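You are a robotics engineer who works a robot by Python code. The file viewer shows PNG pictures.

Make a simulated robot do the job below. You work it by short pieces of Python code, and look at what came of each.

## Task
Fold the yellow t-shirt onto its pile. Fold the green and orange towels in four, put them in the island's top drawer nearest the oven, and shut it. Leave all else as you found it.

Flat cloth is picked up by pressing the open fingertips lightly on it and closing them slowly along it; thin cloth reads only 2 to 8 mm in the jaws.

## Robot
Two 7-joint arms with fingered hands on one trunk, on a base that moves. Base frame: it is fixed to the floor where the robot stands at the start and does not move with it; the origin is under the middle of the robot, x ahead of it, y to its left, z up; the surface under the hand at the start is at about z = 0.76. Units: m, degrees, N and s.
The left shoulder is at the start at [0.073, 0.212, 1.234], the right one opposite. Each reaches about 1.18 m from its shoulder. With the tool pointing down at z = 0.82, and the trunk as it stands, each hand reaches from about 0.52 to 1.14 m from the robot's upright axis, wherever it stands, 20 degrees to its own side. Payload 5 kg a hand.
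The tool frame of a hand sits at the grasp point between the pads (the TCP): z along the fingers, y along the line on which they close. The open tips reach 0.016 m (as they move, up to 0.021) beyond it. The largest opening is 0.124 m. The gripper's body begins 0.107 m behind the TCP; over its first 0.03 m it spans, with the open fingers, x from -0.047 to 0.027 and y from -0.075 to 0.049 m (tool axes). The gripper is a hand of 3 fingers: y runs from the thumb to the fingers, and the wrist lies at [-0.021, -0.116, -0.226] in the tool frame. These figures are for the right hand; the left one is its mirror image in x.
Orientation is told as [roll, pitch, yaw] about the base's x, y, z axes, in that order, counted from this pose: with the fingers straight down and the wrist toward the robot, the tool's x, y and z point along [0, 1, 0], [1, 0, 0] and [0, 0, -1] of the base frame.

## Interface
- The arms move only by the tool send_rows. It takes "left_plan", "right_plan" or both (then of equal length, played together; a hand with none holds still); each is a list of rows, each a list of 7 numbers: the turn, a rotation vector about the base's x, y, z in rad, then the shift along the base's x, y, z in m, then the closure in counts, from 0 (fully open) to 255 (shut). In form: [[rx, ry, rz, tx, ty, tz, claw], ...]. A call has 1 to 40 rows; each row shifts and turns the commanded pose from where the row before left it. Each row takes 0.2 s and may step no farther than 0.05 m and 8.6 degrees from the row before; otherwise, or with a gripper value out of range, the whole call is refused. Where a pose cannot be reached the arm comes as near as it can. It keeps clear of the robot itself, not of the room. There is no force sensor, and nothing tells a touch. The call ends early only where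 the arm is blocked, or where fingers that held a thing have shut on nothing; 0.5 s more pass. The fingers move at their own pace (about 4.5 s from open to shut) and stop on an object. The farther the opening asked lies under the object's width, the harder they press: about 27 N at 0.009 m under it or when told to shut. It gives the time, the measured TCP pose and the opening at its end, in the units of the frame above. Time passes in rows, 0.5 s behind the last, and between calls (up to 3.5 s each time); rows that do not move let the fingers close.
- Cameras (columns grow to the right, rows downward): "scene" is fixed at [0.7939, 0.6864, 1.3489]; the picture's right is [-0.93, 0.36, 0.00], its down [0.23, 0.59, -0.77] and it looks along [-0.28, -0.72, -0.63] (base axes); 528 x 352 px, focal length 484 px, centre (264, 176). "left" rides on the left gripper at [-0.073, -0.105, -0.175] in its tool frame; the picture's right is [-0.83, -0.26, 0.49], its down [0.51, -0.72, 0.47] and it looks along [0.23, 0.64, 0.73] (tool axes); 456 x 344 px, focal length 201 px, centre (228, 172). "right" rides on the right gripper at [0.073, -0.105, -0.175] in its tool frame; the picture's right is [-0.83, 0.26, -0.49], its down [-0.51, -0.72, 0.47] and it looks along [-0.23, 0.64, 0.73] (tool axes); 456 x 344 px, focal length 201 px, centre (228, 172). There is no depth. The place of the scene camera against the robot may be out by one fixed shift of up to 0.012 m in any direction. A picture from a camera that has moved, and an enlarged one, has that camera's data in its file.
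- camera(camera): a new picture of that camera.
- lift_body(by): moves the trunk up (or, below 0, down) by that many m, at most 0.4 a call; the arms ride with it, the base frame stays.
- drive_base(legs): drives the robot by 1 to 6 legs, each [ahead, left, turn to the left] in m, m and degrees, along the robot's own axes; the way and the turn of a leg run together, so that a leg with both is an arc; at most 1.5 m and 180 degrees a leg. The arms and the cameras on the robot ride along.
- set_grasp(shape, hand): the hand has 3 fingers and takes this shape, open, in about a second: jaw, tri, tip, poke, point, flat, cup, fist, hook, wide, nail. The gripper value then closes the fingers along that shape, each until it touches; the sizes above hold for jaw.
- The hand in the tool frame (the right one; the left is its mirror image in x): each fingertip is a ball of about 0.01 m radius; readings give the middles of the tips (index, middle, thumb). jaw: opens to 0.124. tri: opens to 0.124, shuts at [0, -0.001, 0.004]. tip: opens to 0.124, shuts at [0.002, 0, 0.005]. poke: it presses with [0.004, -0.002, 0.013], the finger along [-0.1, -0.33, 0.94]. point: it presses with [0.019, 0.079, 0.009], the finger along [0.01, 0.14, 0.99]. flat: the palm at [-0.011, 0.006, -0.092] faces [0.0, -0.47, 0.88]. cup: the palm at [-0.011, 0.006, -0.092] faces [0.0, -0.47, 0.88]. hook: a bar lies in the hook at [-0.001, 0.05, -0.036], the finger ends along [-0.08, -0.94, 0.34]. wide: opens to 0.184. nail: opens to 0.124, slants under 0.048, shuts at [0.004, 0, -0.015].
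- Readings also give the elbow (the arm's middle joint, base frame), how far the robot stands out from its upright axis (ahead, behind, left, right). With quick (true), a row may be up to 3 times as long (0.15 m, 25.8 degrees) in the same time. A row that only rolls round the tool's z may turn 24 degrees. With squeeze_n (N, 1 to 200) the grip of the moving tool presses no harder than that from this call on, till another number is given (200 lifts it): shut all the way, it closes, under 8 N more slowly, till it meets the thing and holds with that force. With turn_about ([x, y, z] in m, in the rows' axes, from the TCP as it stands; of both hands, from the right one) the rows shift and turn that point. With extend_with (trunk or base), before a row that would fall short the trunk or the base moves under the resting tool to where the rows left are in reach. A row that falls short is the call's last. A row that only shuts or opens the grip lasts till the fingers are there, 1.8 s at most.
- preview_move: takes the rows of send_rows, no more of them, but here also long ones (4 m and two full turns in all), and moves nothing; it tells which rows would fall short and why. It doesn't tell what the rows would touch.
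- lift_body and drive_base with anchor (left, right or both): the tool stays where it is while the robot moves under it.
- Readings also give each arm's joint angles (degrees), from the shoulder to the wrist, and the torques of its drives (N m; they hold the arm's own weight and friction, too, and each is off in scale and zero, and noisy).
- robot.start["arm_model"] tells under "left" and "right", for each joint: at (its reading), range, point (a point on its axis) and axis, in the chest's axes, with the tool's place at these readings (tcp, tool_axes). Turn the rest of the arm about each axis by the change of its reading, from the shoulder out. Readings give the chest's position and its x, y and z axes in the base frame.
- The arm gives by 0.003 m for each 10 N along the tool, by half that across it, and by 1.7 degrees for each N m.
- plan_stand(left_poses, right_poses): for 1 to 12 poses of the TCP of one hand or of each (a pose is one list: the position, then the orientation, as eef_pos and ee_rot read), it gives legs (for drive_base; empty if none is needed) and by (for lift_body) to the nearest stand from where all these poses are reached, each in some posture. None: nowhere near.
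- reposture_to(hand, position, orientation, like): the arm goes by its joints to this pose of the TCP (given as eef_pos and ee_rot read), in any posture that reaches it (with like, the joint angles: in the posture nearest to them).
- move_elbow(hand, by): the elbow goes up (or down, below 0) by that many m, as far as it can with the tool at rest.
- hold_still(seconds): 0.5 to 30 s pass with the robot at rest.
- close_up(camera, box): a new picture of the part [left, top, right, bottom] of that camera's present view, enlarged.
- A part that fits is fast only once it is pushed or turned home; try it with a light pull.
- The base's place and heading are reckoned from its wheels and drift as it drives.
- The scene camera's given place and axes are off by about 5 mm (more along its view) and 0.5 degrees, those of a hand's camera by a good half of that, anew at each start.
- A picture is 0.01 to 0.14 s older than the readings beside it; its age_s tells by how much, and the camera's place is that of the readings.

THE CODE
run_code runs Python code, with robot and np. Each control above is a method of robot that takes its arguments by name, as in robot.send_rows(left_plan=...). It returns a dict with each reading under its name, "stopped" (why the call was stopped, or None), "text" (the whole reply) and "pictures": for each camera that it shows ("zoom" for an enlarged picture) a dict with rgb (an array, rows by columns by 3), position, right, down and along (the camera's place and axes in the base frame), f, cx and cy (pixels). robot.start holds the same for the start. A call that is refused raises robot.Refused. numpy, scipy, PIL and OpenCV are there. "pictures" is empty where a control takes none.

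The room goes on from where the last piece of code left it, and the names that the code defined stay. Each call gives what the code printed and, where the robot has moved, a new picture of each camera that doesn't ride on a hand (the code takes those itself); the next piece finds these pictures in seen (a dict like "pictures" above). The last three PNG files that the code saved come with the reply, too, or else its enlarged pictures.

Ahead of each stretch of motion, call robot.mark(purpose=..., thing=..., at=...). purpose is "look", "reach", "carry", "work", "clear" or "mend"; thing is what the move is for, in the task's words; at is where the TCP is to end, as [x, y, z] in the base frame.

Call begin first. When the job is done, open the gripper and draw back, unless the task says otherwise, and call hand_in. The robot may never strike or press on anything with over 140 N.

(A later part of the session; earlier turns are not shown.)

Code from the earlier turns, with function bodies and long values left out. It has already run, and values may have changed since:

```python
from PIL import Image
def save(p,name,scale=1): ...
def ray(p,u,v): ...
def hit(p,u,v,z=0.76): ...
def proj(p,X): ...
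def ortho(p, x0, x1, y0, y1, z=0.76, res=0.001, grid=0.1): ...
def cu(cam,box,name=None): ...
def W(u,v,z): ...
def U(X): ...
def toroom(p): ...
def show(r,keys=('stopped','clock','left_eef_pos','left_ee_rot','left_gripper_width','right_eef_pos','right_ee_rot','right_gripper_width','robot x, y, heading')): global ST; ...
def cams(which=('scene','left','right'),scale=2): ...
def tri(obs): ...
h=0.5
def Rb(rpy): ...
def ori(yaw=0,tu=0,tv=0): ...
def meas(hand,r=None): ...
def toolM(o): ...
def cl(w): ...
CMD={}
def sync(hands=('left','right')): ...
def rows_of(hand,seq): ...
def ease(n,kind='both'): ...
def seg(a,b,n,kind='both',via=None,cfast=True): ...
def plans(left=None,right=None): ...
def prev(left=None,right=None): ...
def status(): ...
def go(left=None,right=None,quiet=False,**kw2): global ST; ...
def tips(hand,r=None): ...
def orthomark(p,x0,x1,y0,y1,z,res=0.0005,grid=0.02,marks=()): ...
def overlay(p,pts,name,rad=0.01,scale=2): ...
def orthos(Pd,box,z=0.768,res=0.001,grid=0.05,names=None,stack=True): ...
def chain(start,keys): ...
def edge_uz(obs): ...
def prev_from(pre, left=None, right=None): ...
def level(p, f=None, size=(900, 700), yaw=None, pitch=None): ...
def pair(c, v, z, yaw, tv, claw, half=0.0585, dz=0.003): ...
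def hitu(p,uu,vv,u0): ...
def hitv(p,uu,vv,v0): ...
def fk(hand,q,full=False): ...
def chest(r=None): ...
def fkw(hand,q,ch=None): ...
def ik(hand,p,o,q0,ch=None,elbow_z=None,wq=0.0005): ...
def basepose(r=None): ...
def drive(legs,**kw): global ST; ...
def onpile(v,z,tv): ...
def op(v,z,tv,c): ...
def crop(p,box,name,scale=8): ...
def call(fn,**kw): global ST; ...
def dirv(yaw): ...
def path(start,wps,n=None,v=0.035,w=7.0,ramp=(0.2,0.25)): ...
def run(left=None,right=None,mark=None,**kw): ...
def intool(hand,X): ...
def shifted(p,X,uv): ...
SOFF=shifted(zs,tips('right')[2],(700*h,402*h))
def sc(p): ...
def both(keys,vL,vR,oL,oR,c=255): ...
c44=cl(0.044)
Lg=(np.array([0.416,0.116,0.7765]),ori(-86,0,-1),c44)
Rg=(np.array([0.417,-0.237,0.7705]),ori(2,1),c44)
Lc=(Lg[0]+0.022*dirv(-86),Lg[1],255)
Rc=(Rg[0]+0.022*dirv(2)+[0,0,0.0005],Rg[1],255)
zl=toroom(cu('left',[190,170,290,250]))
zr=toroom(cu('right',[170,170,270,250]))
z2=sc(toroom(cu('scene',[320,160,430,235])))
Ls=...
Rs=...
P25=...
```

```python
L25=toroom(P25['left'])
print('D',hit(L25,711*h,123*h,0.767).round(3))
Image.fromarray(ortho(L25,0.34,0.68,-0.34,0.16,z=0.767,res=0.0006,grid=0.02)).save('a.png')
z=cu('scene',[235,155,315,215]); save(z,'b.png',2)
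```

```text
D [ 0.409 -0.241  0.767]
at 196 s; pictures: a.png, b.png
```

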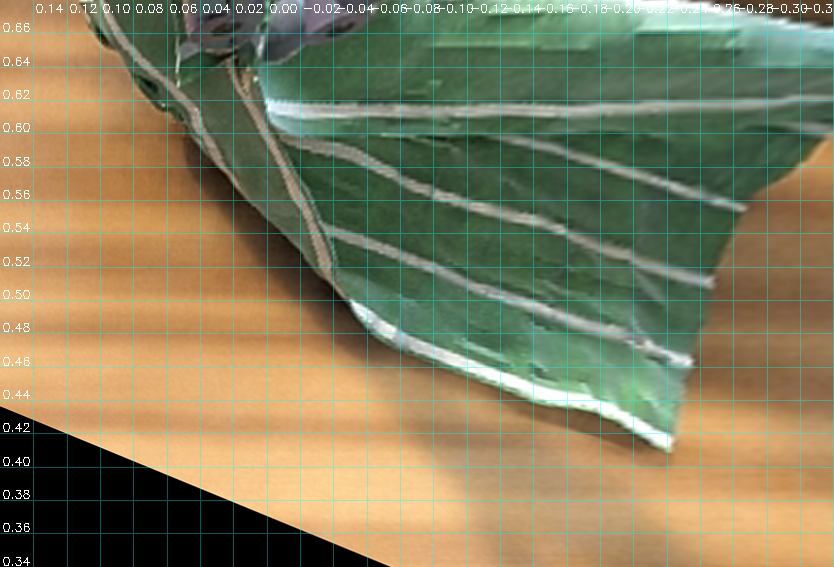

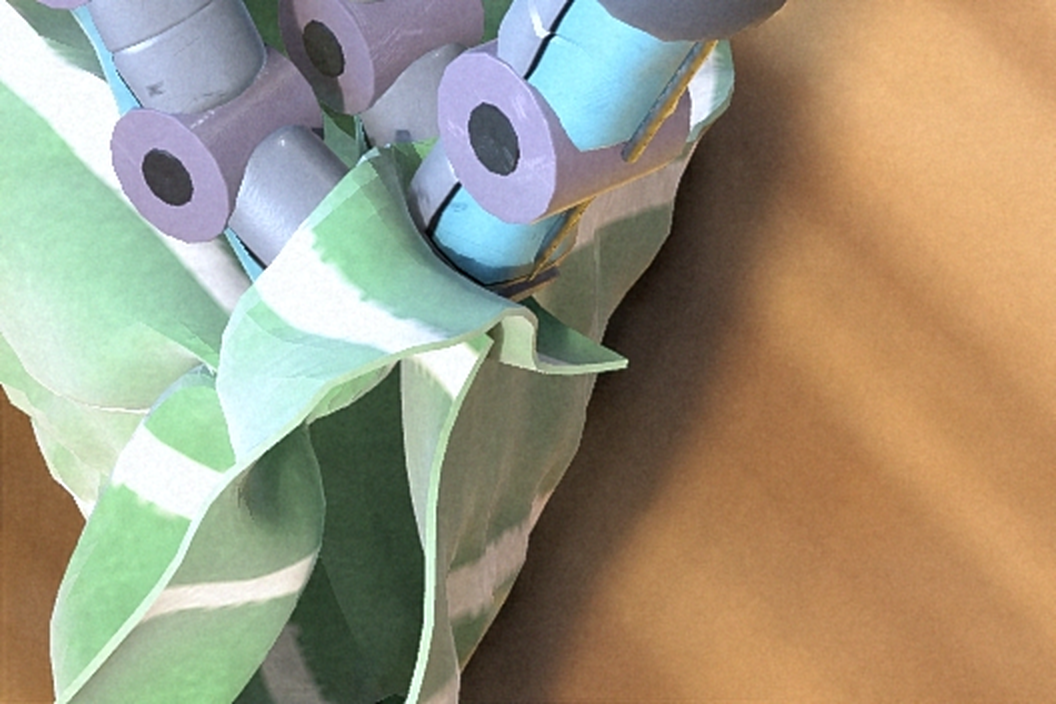

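```python
Ls=path(CMD['left'],[([0.54,0.102,0.878],ori(-76),255),([0.46,0.121,0.825],ori(-83),255),([0.425,0.124,0.792],ori(-86),255)],n=14)
Rs=path(CMD['right'],[([0.565,-0.226,0.85],ori(2),255),([0.50,-0.206,0.818],ori(2),255),([0.472,-0.203,0.790],ori(2),255)],n=14)
print(max(np.linalg.norm(a[0]-b[0]) for a,b in zip(Ls,Rs)))
if run(Ls,Rs,mark=('work','green towel, first fold',[0.472,-0.203,0.79])):
    P26=cams(('left','right'))
    zs=sc(toroom(cu('scene',[180,80,430,260]))); save(zs,'b.png',2)
```

```text
0.33036646318898655
left_plan 14 max step 0.019 1.7
right_plan 14 max step 0.014 0.0
every row is in reach
left fingertips at the last pose, as now bent (base frame): [[0.394, 0.169, 0.788], [0.419, 0.179, 0.79], [0.4, 0.188, 0.792]]
right fingertips at the last pose, as now bent (base frame): [[0.507, -0.123, 0.786], [0.506, -0.149, 0.788], [0.491, -0.133, 0.79]]
left uvz [0.425  0.1234 0.7925] err mm [-0.  -0.6  0.5] rot err [-0.1 -0.   0.2] w 0.0032 
   q [76.2, 36.6, -59.8, 99.2, 86.9, -72.8, -51.5] tq [39.74, 9.41, 18.29, 5.03, 1.08, 0.34, 0.39] 
   tips [[-0.0115, 0.0119, 0.005], [0.0146, 0.0083, 0.0025], [-0.0013, -0.0052, 0.0013]] elbow [0.067 0.481 0.982]
right uvz [ 0.4707 -0.2044  0.792 ] err mm [-1.3 -1.4  2. ] rot err [ 0.1 -0.1  0.1] w 0.0032 
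   q [86.3, 69.4, -86.3, 127.8, 27.2, -69.7, 85.2] tq [29.13, 9.52, 10.97, 8.98, -0.97, 0.42, 0.02] 
   tips [[0.0102, 0.0134, 0.0049], [-0.0158, 0.0089, 0.0027], [0.0021, -0.004, 0.0009]] elbow [ 0.219 -0.636  1.132]
stopped None clock 199.3 chest [-0.133 -0.06   1.244]
at 199 s; pictures: scene, left.png, right.png, b.png
```

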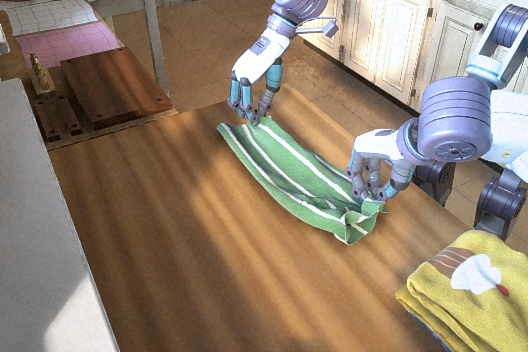

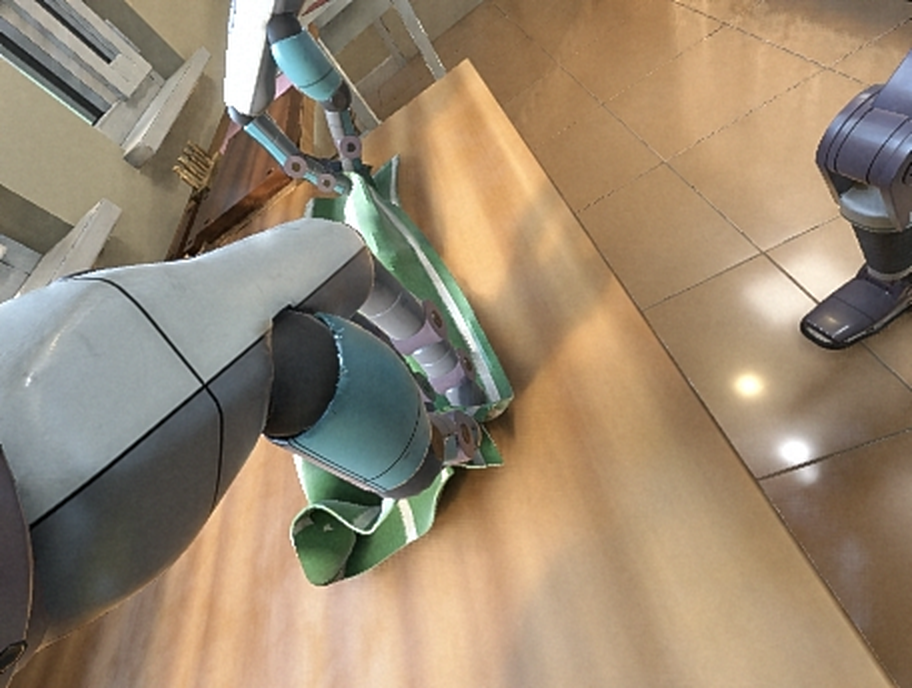

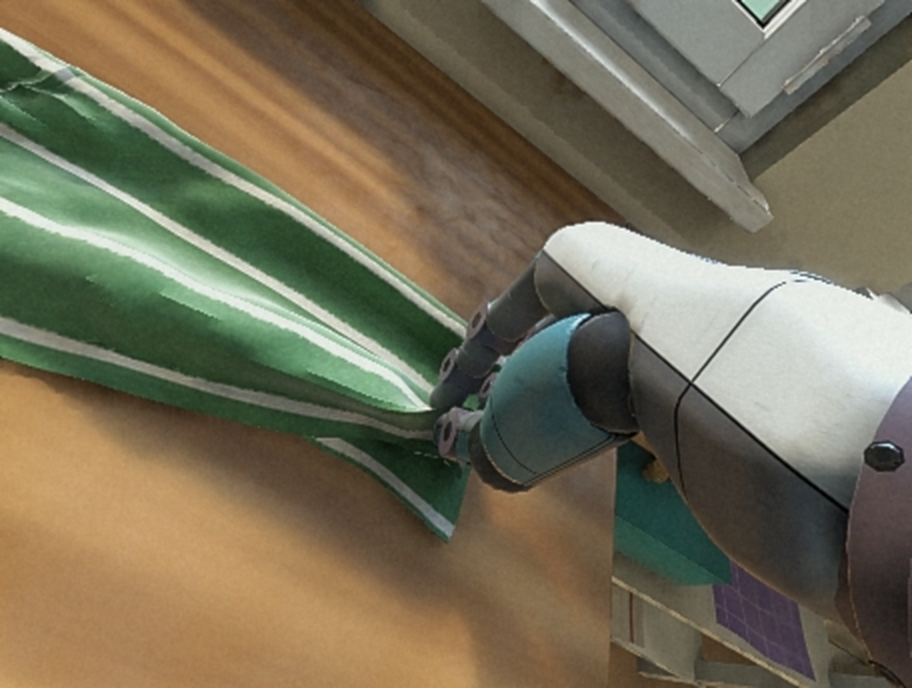

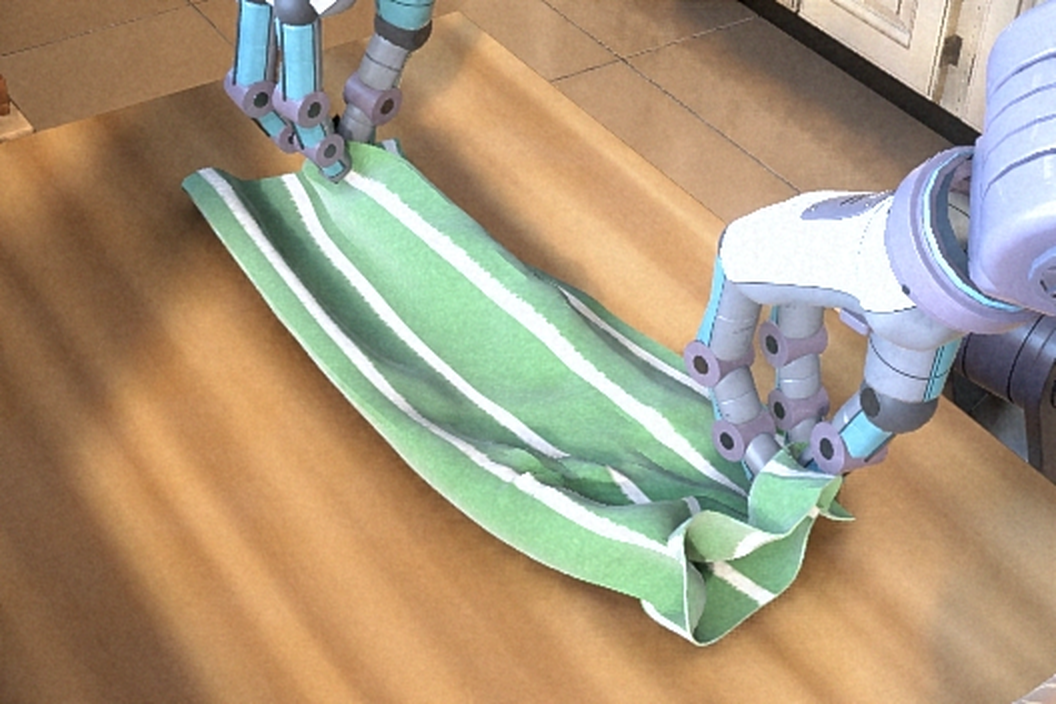

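```python
R26=toroom(P26['right']); L26=toroom(P26['left'])
print('D',hit(R26,448*h,541*h,0.761).round(3),hit(L26,398*h,154*h,0.767).round(3))
a=ortho(zs,0.34,0.62,-0.30,0.22,z=0.763,res=0.00055,grid=0.02); b=ortho(R26,0.34,0.62,-0.30,0.22,z=0.761,res=0.00055,grid=0.02)
Image.fromarray(np.vstack([a,b])).save('c.png')
z=cu('scene',[310,190,400,250]); save(z,'a.png',2)
```

```text
D [ 0.427 -0.231  0.761] [ 0.43  -0.241  0.767]
at 199 s; pictures: c.png, a.png
```

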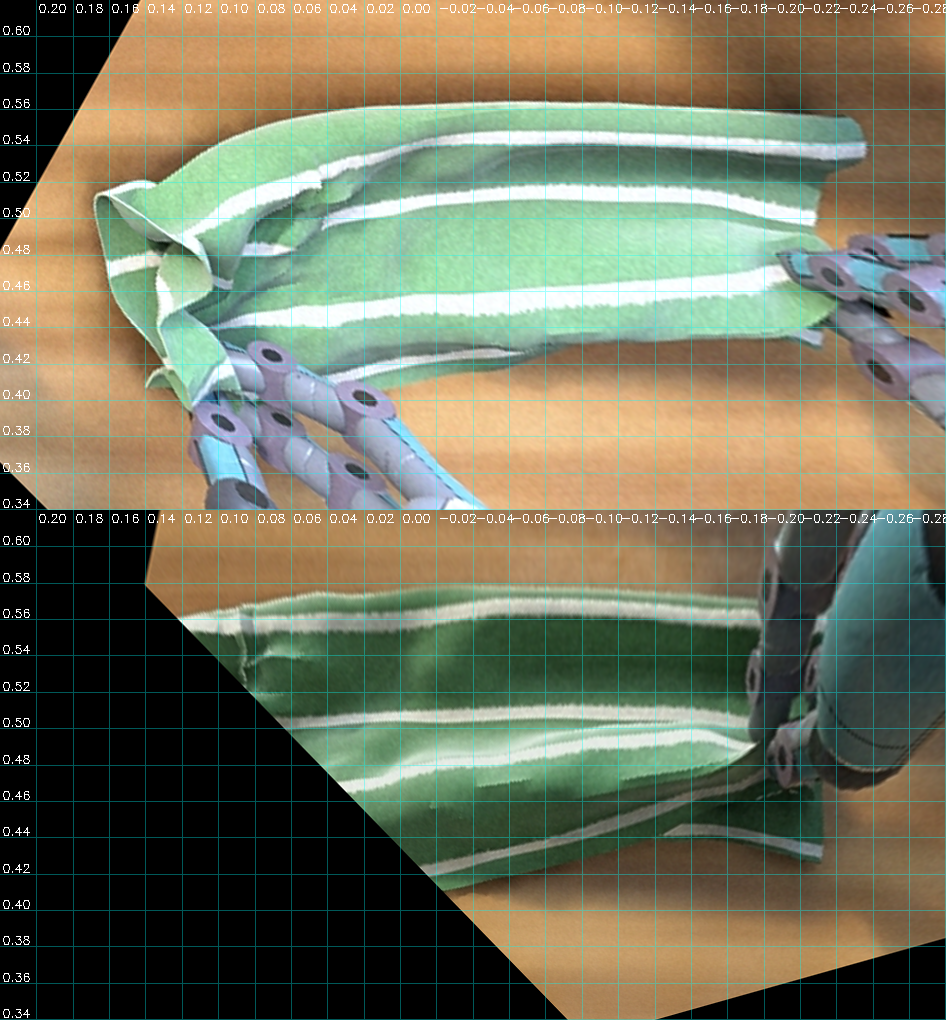

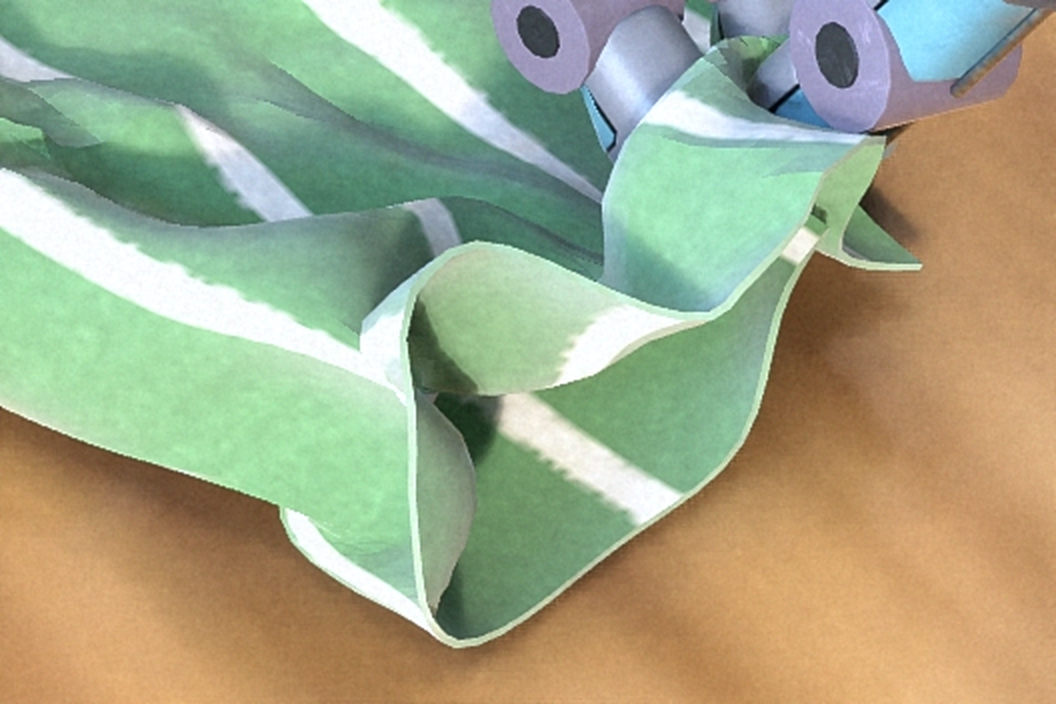

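```python
Rs=chain(CMD['right'],[([0.477,-0.204,0.781],ori(2),255,2),([0.455,-0.205,0.781],ori(2),c44,8)])
Rs+=path(Rs[-1],[([0.445,-0.203,0.82],ori(8),c44),([0.50,-0.03,0.885],ori(60,-4),cl(0.03)),([0.53,0.10,0.875],ori(88,-8),cl(0.03))],v=0.032)
Lk=(np.array([0.425,0.124,0.790]),ori(-86,12),255)
Ls=[CMD['left']]*14+seg(CMD['left'],Lk,8)
if run(Ls,Rs,mark=('reach','green towel, left end of the fold',[0.52,0.15,0.795])):
    P27=cams(('left','right'))
    zs=sc(toroom(cu('scene',[180,80,430,260]))); save(zs,'b.png',2)
```

```text
left_plan 26 max step 0.0 1.9
right_plan 26 max step 0.031 6.9
every row is in reach
left fingertips at the last pose, as now bent (base frame): [[0.395, 0.169, 0.784], [0.419, 0.179, 0.791], [0.401, 0.188, 0.789]]
right fingertips at the last pose, as now bent (base frame): [[0.497, 0.186, 0.872], [0.523, 0.185, 0.871], [0.507, 0.17, 0.875]]
left uvz [0.4248 0.1235 0.7907] err mm [-0.2 -0.5  0.7] rot err [-0.1  0.2  0.2] w 0.0032 
   q [72.3, 40.2, -58.7, 106.3, 79.6, -64.0, -54.0] tq [36.79, 11.67, 18.32, 5.89, 0.79, 0.74, 0.38] 
   tips [[-0.0115, 0.0119, 0.005], [0.0146, 0.0083, 0.0025], [-0.0013, -0.0052, 0.0013]] elbow [0.032 0.498 0.976]
right uvz [0.5283 0.0994 0.8764] err mm [-1.7 -0.6  1.4] rot err [ 0.1 -0.1 -0.1] w 0.0306 
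   q [101.3, 37.3, -83.4, 91.1, 98.9, -55.4, -24.4] tq [52.56, 0.98, 15.81, 6.42, 0.83, 0.93, 0.1] 
   tips [[0.0085, 0.0253, 0.005], [-0.0159, 0.0245, 0.0048], [0.0003, -0.0253, 0.0028]] elbow [ 0.381 -0.413  1.128]
stopped None clock 205.1 chest [-0.133 -0.061  1.245]
at 205 s; pictures: scene, left.png, right.png, b.png
```

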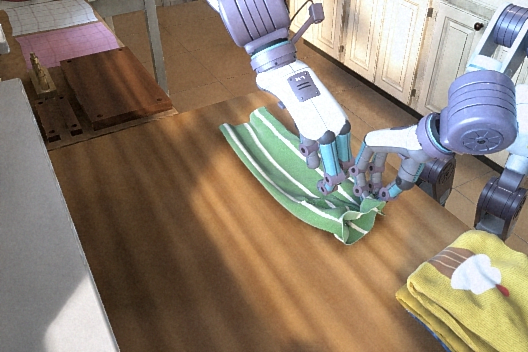

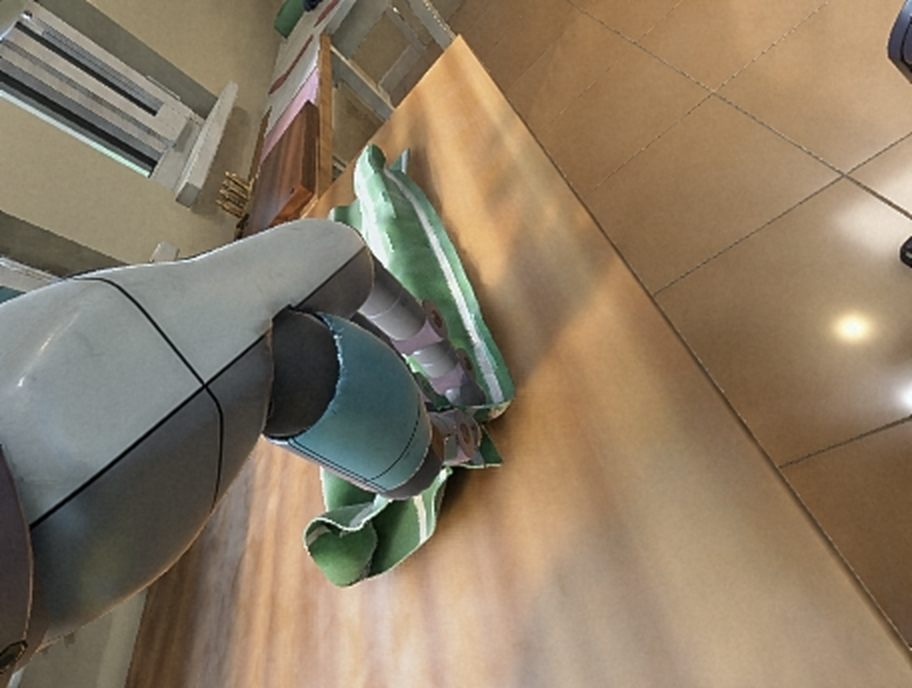

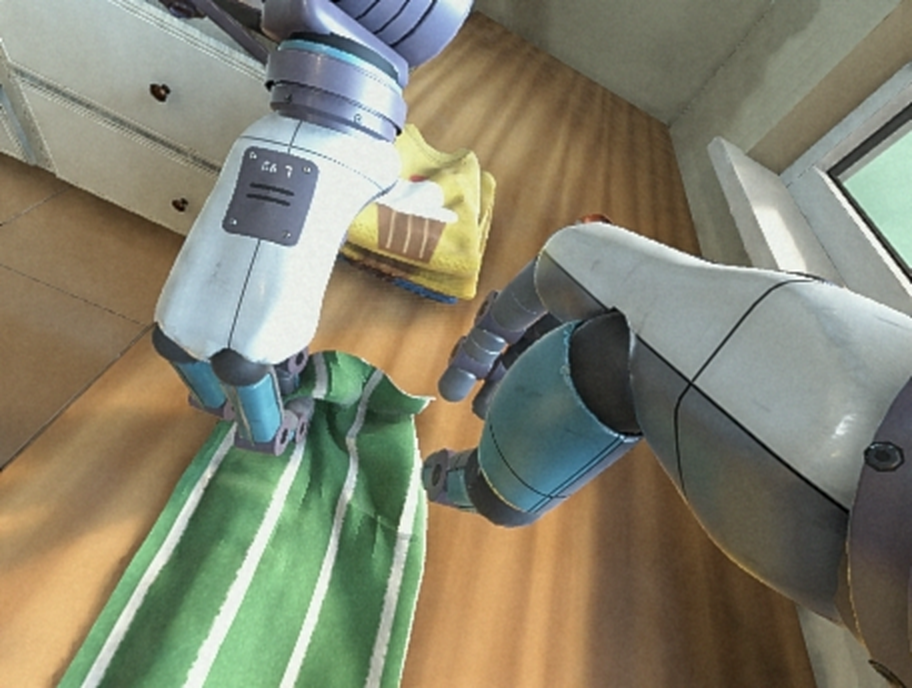

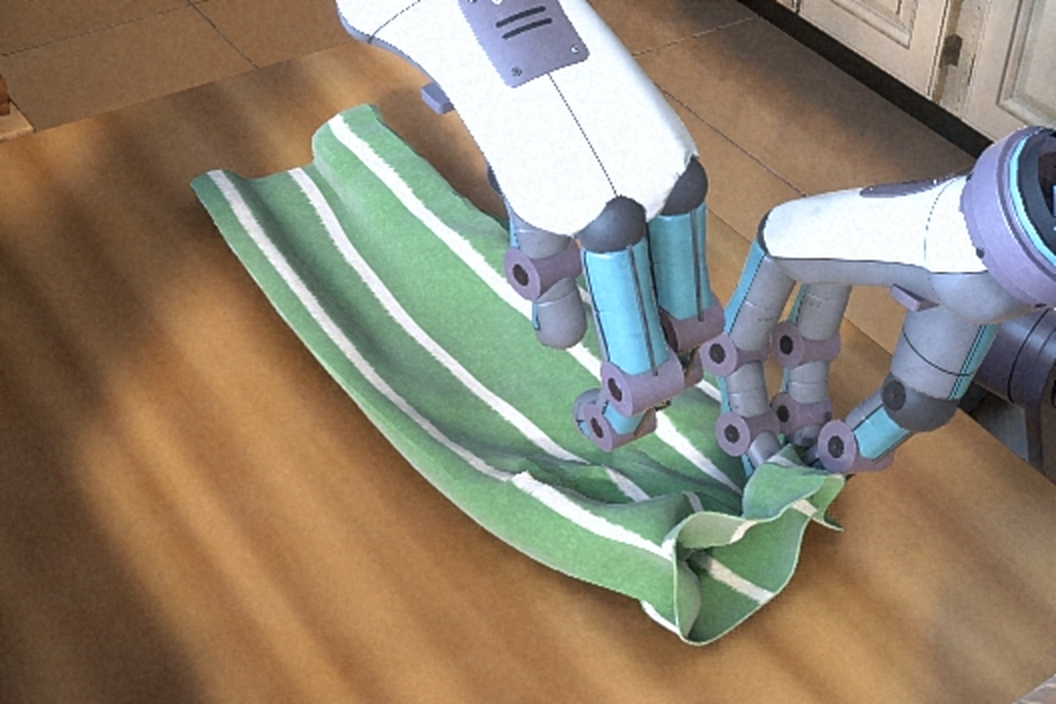

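```python
c3=cl(0.03); o9=ori(80,0)
Rs=path(CMD['right'],[([0.52,-0.13,0.85],o9,c3),([0.513,-0.183,0.80],o9,c3),([0.505,-0.188,0.781],o9,c3)],v=0.04,ramp=(0.25,0.25))
Rs+=path(Rs[-1],[([0.45,-0.19,0.781],o9,c3),([0.405,-0.19,0.782],o9,c3)],v=0.016,ramp=(0.1,0.01))
Rs+=path(Rs[-1],[([0.395,-0.185,0.82],o9,c3),([0.46,-0.08,0.87],ori(84,-3),c3),([0.525,0.085,0.865],ori(88,-8),c3)],v=0.04,ramp=(0.2,0.3))
if run(None,Rs,mark=('mend','green towel, smooth the ridge',[0.405,-0.19,0.782])):
    P27=cams(('left','right'))
    zs=sc(toroom(cu('scene',[180,80,430,260]))); save(zs,'b.png',2)
```

```text
right_plan 30 max step 0.037 2.0
every row is in reach
right fingertips at the last pose, as now bent (base frame): [[0.494, 0.182, 0.862], [0.518, 0.185, 0.859], [0.508, 0.134, 0.863]]
left uvz [0.4246 0.1236 0.7904] err mm [-0.4 -0.4  0.4] rot err [-0.1  0.2  0.2] w 0.0032 
   q [72.3, 40.2, -58.7, 106.3, 79.6, -64.0, -53.9] tq [36.0, 11.54, 18.38, 5.39, 0.82, 0.83, 0.36] 
   tips [[-0.0115, 0.0119, 0.005], [0.0146, 0.0083, 0.0025], [-0.0013, -0.0052, 0.0013]] elbow [0.032 0.498 0.976]
right uvz [0.5234 0.0845 0.866 ] err mm [-1.6 -0.5  1. ] rot err [-0.1 -0.1 -0.2] w 0.0306 
   q [99.6, 38.9, -82.2, 92.6, 97.7, -55.7, -24.5] tq [50.42, 1.38, 15.8, 6.58, 0.87, 0.87, 0.11] 
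   tips [[0.0077, 0.0247, 0.0045], [-0.0159, 0.0245, 0.0048], [0.0003, -0.0253, 0.0028]] elbow [ 0.373 -0.428  1.119]
stopped None clock 211.4 chest [-0.132 -0.06   1.245]
at 211 s; pictures: scene, left.png, right.png, b.png
```

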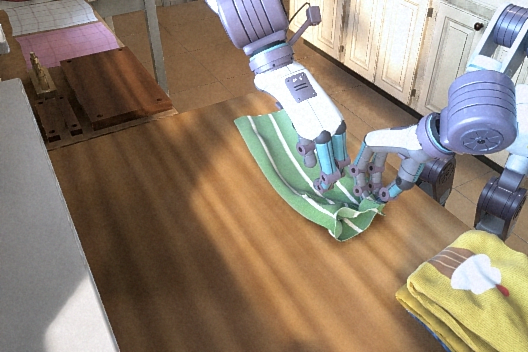

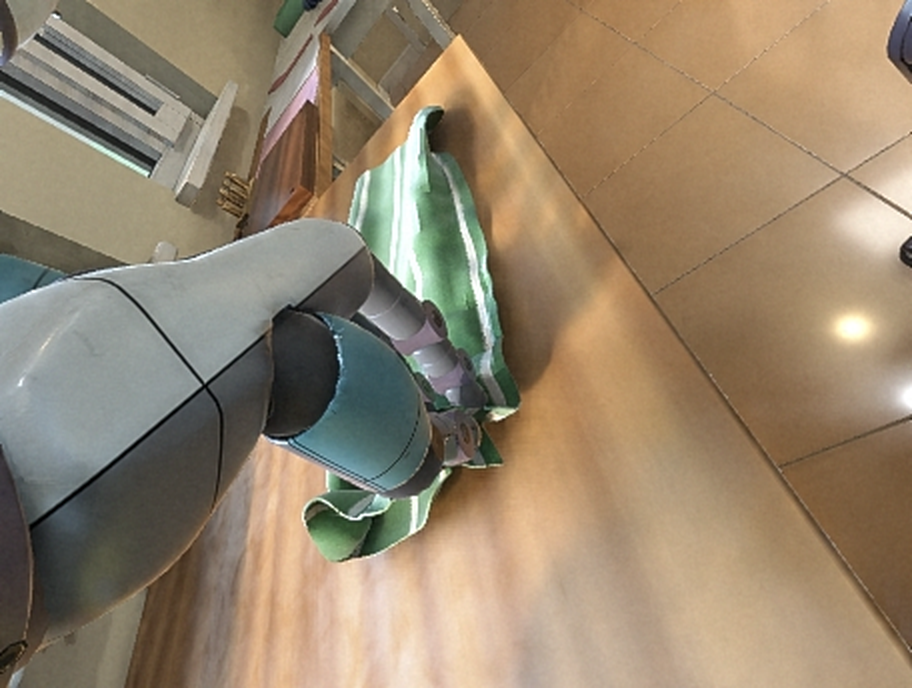

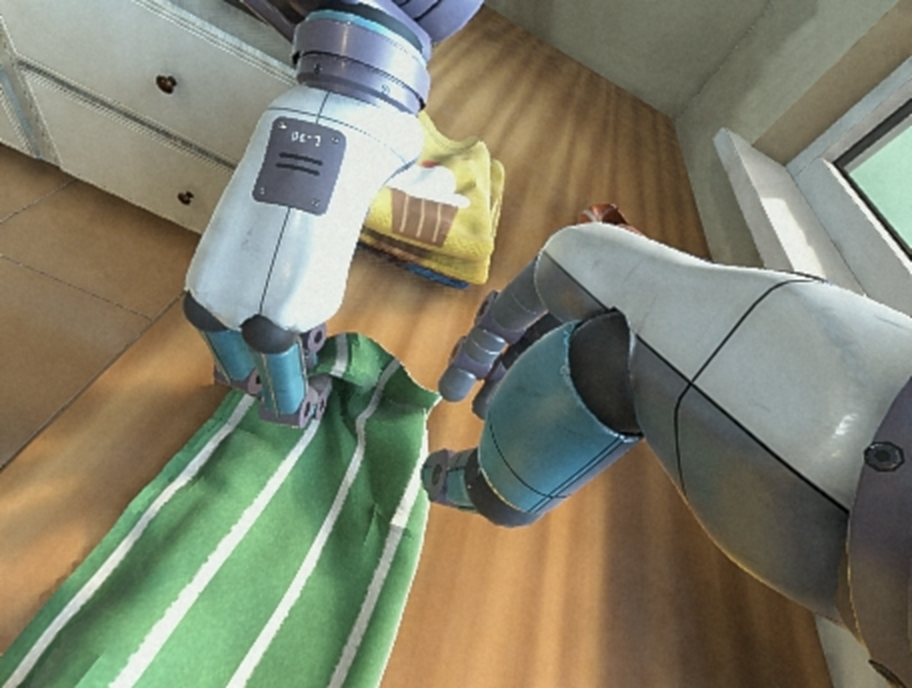

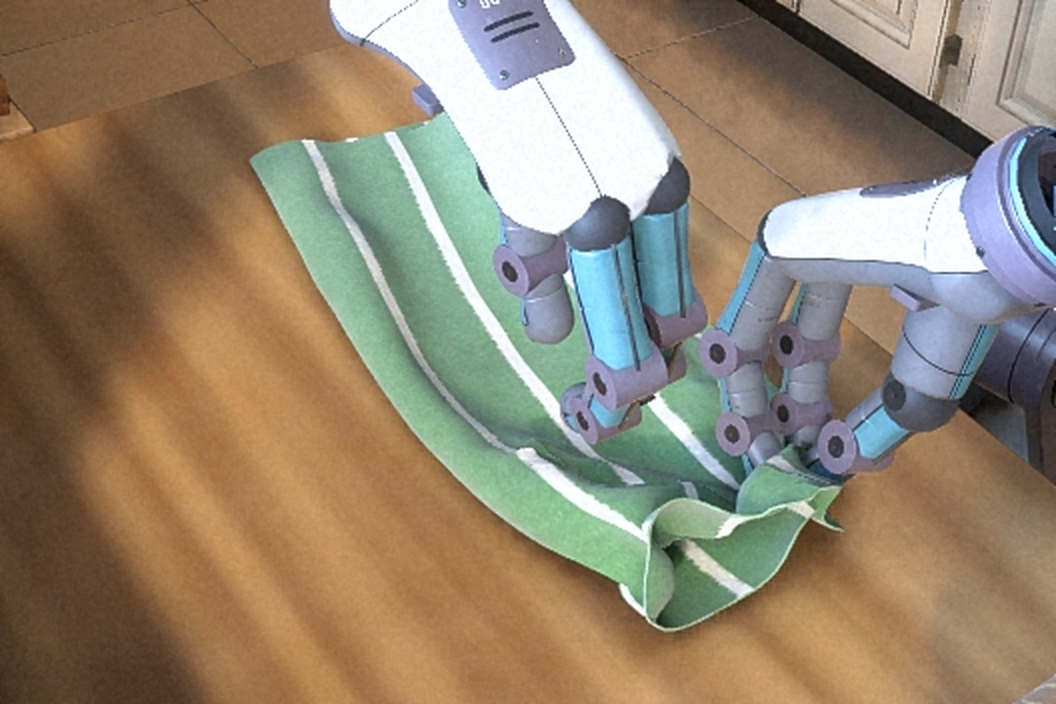

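```python
P=cams(['scene','left','right'])
status()
import inspect
```

```text
left uvz [0.4246 0.1236 0.7904] err mm [-0.4 -0.4  0.4] rot err [-0.1  0.2  0.2] w 0.0032 
   q [72.3, 40.2, -58.7, 106.3, 79.6, -64.0, -53.9] tq [36.0, 11.54, 18.38, 5.39, 0.82, 0.83, 0.36] 
   tips [[-0.0115, 0.0119, 0.005], [0.0146, 0.0083, 0.0025], [-0.0013, -0.0052, 0.0013]] elbow [0.032 0.498 0.976]
right uvz [0.5234 0.0845 0.866 ] err mm [-1.6 -0.5  1. ] rot err [-0.1 -0.1 -0.2] w 0.0306 
   q [99.6, 38.9, -82.2, 92.6, 97.7, -55.7, -24.5] tq [50.42, 1.38, 15.8, 6.58, 0.87, 0.87, 0.11] 
   tips [[0.0077, 0.0247, 0.0045], [-0.0159, 0.0245, 0.0048], [0.0003, -0.0253, 0.0028]] elbow [ 0.373 -0.428  1.119]
stopped None clock 211.4 chest [-0.132 -0.06   1.245]
at 211 s; pictures: scene.png, left.png, right.png
```

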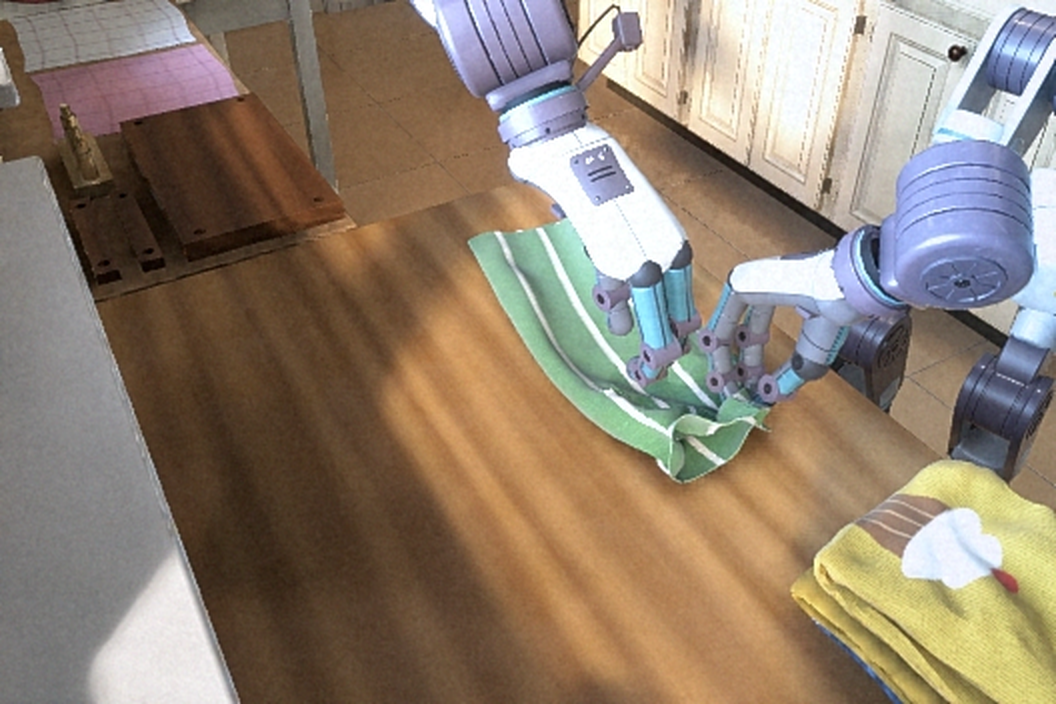

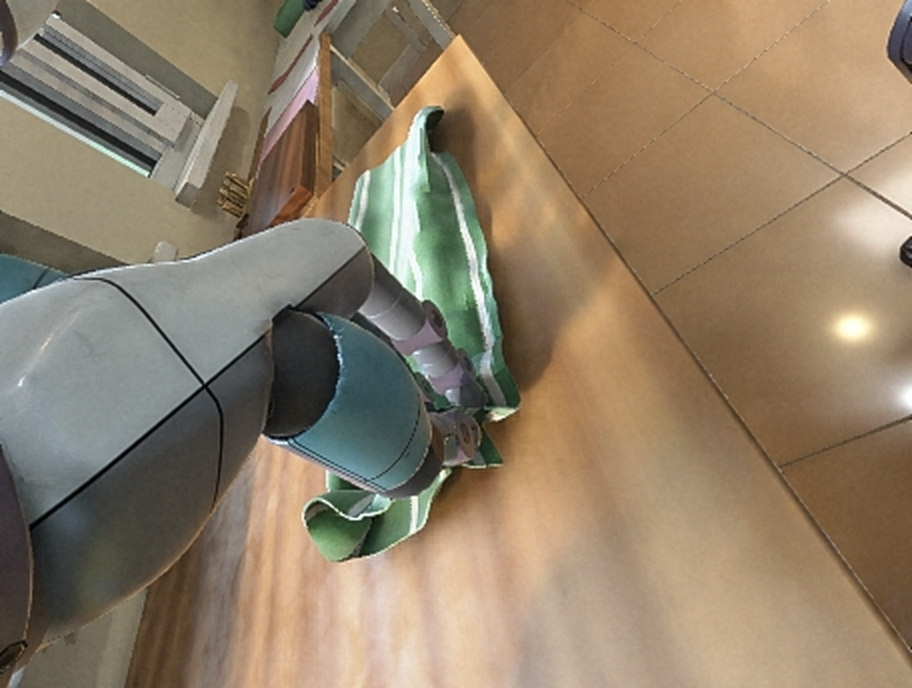

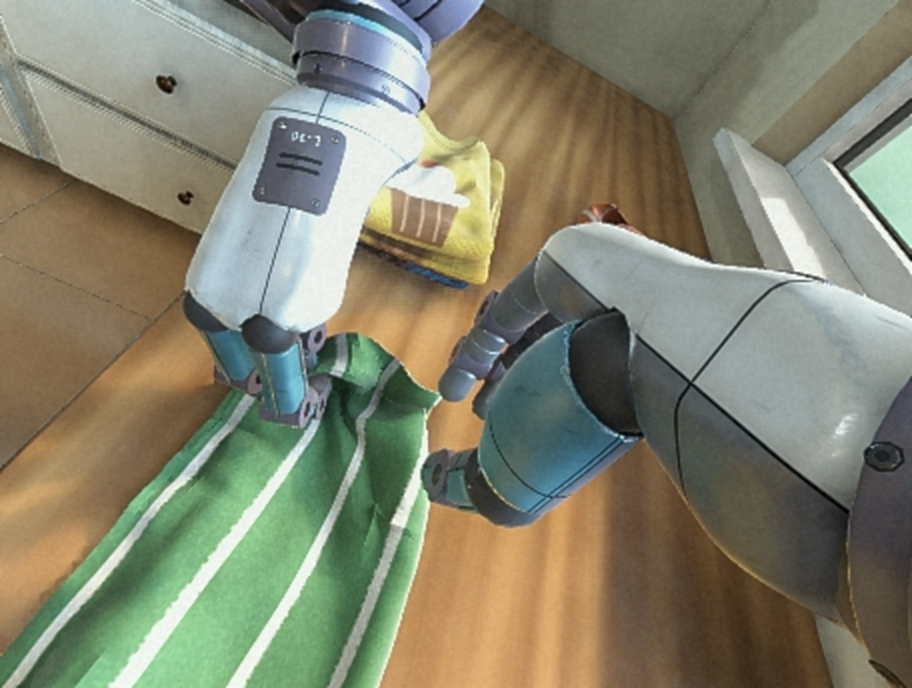

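```python
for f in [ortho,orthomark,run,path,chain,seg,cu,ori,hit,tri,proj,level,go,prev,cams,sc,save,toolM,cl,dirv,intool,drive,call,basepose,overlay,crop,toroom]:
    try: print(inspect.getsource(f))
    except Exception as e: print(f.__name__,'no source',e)
za=cu('scene',[300,170,400,260],'za'); zb=cu('left',[130,170,290,300],'zb'); zc=cu('left',[160,40,260,140],'zc')
```

```text
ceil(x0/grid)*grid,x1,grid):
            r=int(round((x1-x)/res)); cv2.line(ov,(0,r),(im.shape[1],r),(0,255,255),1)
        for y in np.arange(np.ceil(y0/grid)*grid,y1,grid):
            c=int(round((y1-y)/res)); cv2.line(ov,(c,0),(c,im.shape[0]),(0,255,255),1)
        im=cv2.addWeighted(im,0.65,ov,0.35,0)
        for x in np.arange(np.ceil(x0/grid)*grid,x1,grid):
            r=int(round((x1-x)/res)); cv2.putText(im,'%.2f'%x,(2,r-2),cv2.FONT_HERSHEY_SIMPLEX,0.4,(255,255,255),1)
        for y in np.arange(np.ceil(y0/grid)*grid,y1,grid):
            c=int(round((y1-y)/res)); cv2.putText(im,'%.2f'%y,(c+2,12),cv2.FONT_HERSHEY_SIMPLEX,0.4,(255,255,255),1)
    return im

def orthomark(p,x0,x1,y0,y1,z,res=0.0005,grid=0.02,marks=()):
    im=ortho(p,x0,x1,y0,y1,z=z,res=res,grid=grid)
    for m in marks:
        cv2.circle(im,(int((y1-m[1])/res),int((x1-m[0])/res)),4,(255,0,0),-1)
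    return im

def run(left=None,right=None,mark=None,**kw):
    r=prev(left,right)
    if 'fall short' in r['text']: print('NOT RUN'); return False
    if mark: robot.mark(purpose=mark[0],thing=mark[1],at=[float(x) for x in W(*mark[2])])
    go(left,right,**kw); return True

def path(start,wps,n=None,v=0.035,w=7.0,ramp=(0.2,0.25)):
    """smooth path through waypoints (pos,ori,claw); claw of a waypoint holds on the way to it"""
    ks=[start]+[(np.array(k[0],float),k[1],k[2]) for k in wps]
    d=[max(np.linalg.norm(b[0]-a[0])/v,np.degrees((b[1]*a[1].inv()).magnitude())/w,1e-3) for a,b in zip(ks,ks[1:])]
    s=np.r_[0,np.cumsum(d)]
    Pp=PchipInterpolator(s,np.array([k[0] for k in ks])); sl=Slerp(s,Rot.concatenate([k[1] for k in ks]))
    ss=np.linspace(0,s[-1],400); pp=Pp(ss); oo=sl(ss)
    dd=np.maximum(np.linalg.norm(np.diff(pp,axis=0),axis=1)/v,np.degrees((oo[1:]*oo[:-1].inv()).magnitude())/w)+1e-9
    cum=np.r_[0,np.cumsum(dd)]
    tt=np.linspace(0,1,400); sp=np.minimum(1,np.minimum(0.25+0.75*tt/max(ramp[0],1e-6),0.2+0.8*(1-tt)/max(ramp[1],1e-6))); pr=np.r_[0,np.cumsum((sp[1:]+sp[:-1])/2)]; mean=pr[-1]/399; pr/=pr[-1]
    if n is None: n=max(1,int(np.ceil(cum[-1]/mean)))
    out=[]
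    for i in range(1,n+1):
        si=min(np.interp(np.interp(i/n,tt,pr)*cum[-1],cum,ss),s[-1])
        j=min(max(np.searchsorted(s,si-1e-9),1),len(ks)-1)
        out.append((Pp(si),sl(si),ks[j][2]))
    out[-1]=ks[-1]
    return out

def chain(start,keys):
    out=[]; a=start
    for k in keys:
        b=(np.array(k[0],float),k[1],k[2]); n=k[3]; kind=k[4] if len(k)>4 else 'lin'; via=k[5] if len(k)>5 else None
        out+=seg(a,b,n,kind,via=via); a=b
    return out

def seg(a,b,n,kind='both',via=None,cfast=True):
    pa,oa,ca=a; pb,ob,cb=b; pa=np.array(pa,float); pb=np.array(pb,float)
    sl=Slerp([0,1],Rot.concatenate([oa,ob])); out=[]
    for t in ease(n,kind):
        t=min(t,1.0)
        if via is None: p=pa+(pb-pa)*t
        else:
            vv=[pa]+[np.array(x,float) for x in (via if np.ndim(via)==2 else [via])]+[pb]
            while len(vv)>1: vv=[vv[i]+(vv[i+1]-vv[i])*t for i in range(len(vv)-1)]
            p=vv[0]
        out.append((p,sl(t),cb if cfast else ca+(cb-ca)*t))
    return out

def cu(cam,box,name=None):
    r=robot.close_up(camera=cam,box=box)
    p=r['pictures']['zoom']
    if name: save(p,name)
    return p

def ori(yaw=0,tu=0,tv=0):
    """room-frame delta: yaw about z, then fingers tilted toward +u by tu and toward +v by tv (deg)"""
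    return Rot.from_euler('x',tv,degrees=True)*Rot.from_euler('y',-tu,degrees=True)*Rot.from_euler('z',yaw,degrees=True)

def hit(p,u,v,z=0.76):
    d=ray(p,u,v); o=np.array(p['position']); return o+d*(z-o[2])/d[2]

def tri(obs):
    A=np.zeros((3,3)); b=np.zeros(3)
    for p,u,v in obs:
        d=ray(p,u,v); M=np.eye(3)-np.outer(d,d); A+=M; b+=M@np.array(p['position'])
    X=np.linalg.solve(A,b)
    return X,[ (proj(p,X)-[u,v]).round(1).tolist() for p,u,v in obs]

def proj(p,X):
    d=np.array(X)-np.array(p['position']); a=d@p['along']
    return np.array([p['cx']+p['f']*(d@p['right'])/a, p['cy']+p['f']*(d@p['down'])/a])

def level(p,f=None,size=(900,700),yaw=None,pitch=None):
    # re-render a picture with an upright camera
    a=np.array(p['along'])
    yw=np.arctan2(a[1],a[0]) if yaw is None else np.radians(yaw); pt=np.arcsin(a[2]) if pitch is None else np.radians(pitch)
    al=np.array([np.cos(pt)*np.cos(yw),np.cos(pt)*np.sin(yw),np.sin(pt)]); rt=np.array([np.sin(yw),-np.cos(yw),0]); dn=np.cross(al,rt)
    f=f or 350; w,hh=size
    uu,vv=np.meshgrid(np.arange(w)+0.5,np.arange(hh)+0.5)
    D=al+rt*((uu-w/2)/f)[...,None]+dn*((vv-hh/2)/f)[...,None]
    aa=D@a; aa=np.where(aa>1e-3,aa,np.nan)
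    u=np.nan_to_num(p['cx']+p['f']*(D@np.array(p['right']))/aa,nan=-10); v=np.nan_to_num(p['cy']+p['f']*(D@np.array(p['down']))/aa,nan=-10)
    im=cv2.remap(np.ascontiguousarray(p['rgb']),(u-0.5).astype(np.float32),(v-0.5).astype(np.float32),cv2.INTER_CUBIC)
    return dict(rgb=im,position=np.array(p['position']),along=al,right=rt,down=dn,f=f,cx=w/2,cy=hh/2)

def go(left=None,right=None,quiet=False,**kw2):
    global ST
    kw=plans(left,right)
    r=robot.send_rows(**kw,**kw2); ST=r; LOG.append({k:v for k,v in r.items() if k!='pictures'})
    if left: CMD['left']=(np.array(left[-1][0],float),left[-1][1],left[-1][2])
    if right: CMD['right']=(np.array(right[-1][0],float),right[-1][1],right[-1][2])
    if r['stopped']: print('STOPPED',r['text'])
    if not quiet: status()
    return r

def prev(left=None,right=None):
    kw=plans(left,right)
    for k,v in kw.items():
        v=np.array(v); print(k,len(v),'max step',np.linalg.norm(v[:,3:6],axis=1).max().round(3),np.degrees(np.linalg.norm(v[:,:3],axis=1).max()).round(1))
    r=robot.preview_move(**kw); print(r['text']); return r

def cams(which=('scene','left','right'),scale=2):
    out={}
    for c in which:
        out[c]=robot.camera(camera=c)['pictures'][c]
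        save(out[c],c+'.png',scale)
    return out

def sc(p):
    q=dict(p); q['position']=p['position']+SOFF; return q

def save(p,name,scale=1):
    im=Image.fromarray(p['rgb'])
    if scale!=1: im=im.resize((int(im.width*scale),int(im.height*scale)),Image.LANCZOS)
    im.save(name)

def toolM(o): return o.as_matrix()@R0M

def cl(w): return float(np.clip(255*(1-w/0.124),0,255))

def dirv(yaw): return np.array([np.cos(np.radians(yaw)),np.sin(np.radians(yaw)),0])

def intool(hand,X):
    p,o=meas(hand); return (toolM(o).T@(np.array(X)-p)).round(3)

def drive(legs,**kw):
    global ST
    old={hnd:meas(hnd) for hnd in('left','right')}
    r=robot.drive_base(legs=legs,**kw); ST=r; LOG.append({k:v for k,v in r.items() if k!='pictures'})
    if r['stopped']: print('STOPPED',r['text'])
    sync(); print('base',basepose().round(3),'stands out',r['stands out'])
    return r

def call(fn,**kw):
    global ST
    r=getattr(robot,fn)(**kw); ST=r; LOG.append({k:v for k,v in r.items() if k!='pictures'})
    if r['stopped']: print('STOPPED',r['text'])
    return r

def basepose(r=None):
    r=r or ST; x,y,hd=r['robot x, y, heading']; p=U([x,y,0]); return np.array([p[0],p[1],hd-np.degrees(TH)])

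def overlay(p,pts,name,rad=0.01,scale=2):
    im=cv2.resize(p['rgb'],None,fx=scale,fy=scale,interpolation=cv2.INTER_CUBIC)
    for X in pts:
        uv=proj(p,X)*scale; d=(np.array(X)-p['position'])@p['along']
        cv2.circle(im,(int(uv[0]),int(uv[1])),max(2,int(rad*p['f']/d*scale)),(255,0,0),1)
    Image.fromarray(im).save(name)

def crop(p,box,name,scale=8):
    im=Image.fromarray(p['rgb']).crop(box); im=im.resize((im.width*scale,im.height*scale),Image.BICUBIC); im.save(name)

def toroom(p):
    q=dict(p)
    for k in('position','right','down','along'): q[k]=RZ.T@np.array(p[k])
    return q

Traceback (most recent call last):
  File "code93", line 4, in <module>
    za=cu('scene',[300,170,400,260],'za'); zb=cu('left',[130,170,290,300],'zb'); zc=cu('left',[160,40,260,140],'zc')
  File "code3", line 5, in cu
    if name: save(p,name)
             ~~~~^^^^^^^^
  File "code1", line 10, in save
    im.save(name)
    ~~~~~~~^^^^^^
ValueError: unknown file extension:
at 211 s; pictures: 330_zoom.png
```

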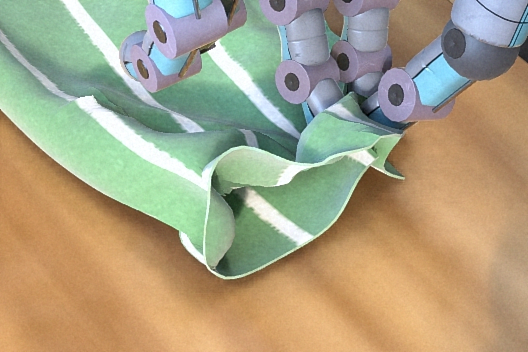

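```python
za=cu('scene',[300,170,400,260],'za.png'); zb=cu('left',[130,170,290,300],'zb.png'); zc=cu('left',[160,40,260,140],'zc.png')
for z in (za,zb,zc): print(z['rgb'].shape,z['f'],z['cx'],z['cy'],z['position'])
print(P['scene']['position'], SOFF)
```

```text
(352, 528, 3) 1891.2 -72.4 23.5 [0.7939 0.6864 1.3489]
(344, 456, 3) 532.1 275.6 5.3 [0.2742 0.2661 0.9455]
(344, 456, 3) 691.8 289.9 454.1 [0.2742 0.2661 0.9455]
[0.7939 0.6864 1.3489] [ 0.00757994  0.00012872 -0.00464131]
at 211 s; pictures: za.png, zb.png, zc.png
```

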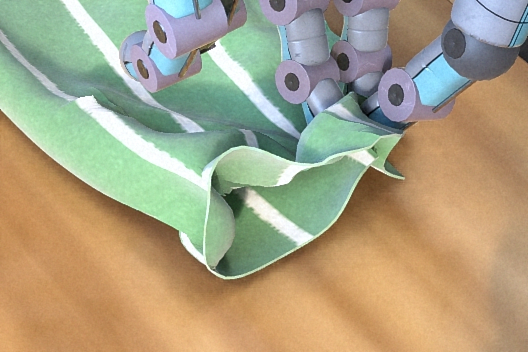

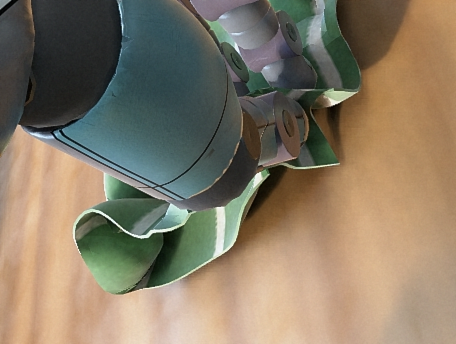

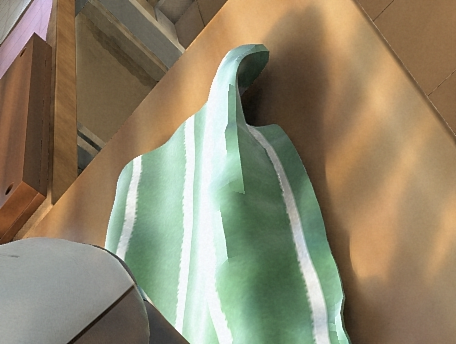

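```python
S=sc(toroom(P['scene'])); Lc=toroom(P['left']); Rc=toroom(P['right'])
zs=cu('scene',[220,90,340,200],'zs.png'); ZS=sc(toroom(zs)); ZC=toroom(zc); ZA=sc(toroom(za)); ZB=toroom(zb)
a=ortho(S,0.30,0.66,-0.32,0.26,z=0.765,res=0.0008,grid=0.05); b=ortho(Lc,0.30,0.66,-0.32,0.26,z=0.765,res=0.0008,grid=0.05); c=ortho(Rc,0.30,0.66,-0.32,0.26,z=0.765,res=0.0008,grid=0.05)
Image.fromarray(np.vstack([a,b,c])).save('o.png')
```

```text
at 211 s; pictures: zs.png, o.png
```

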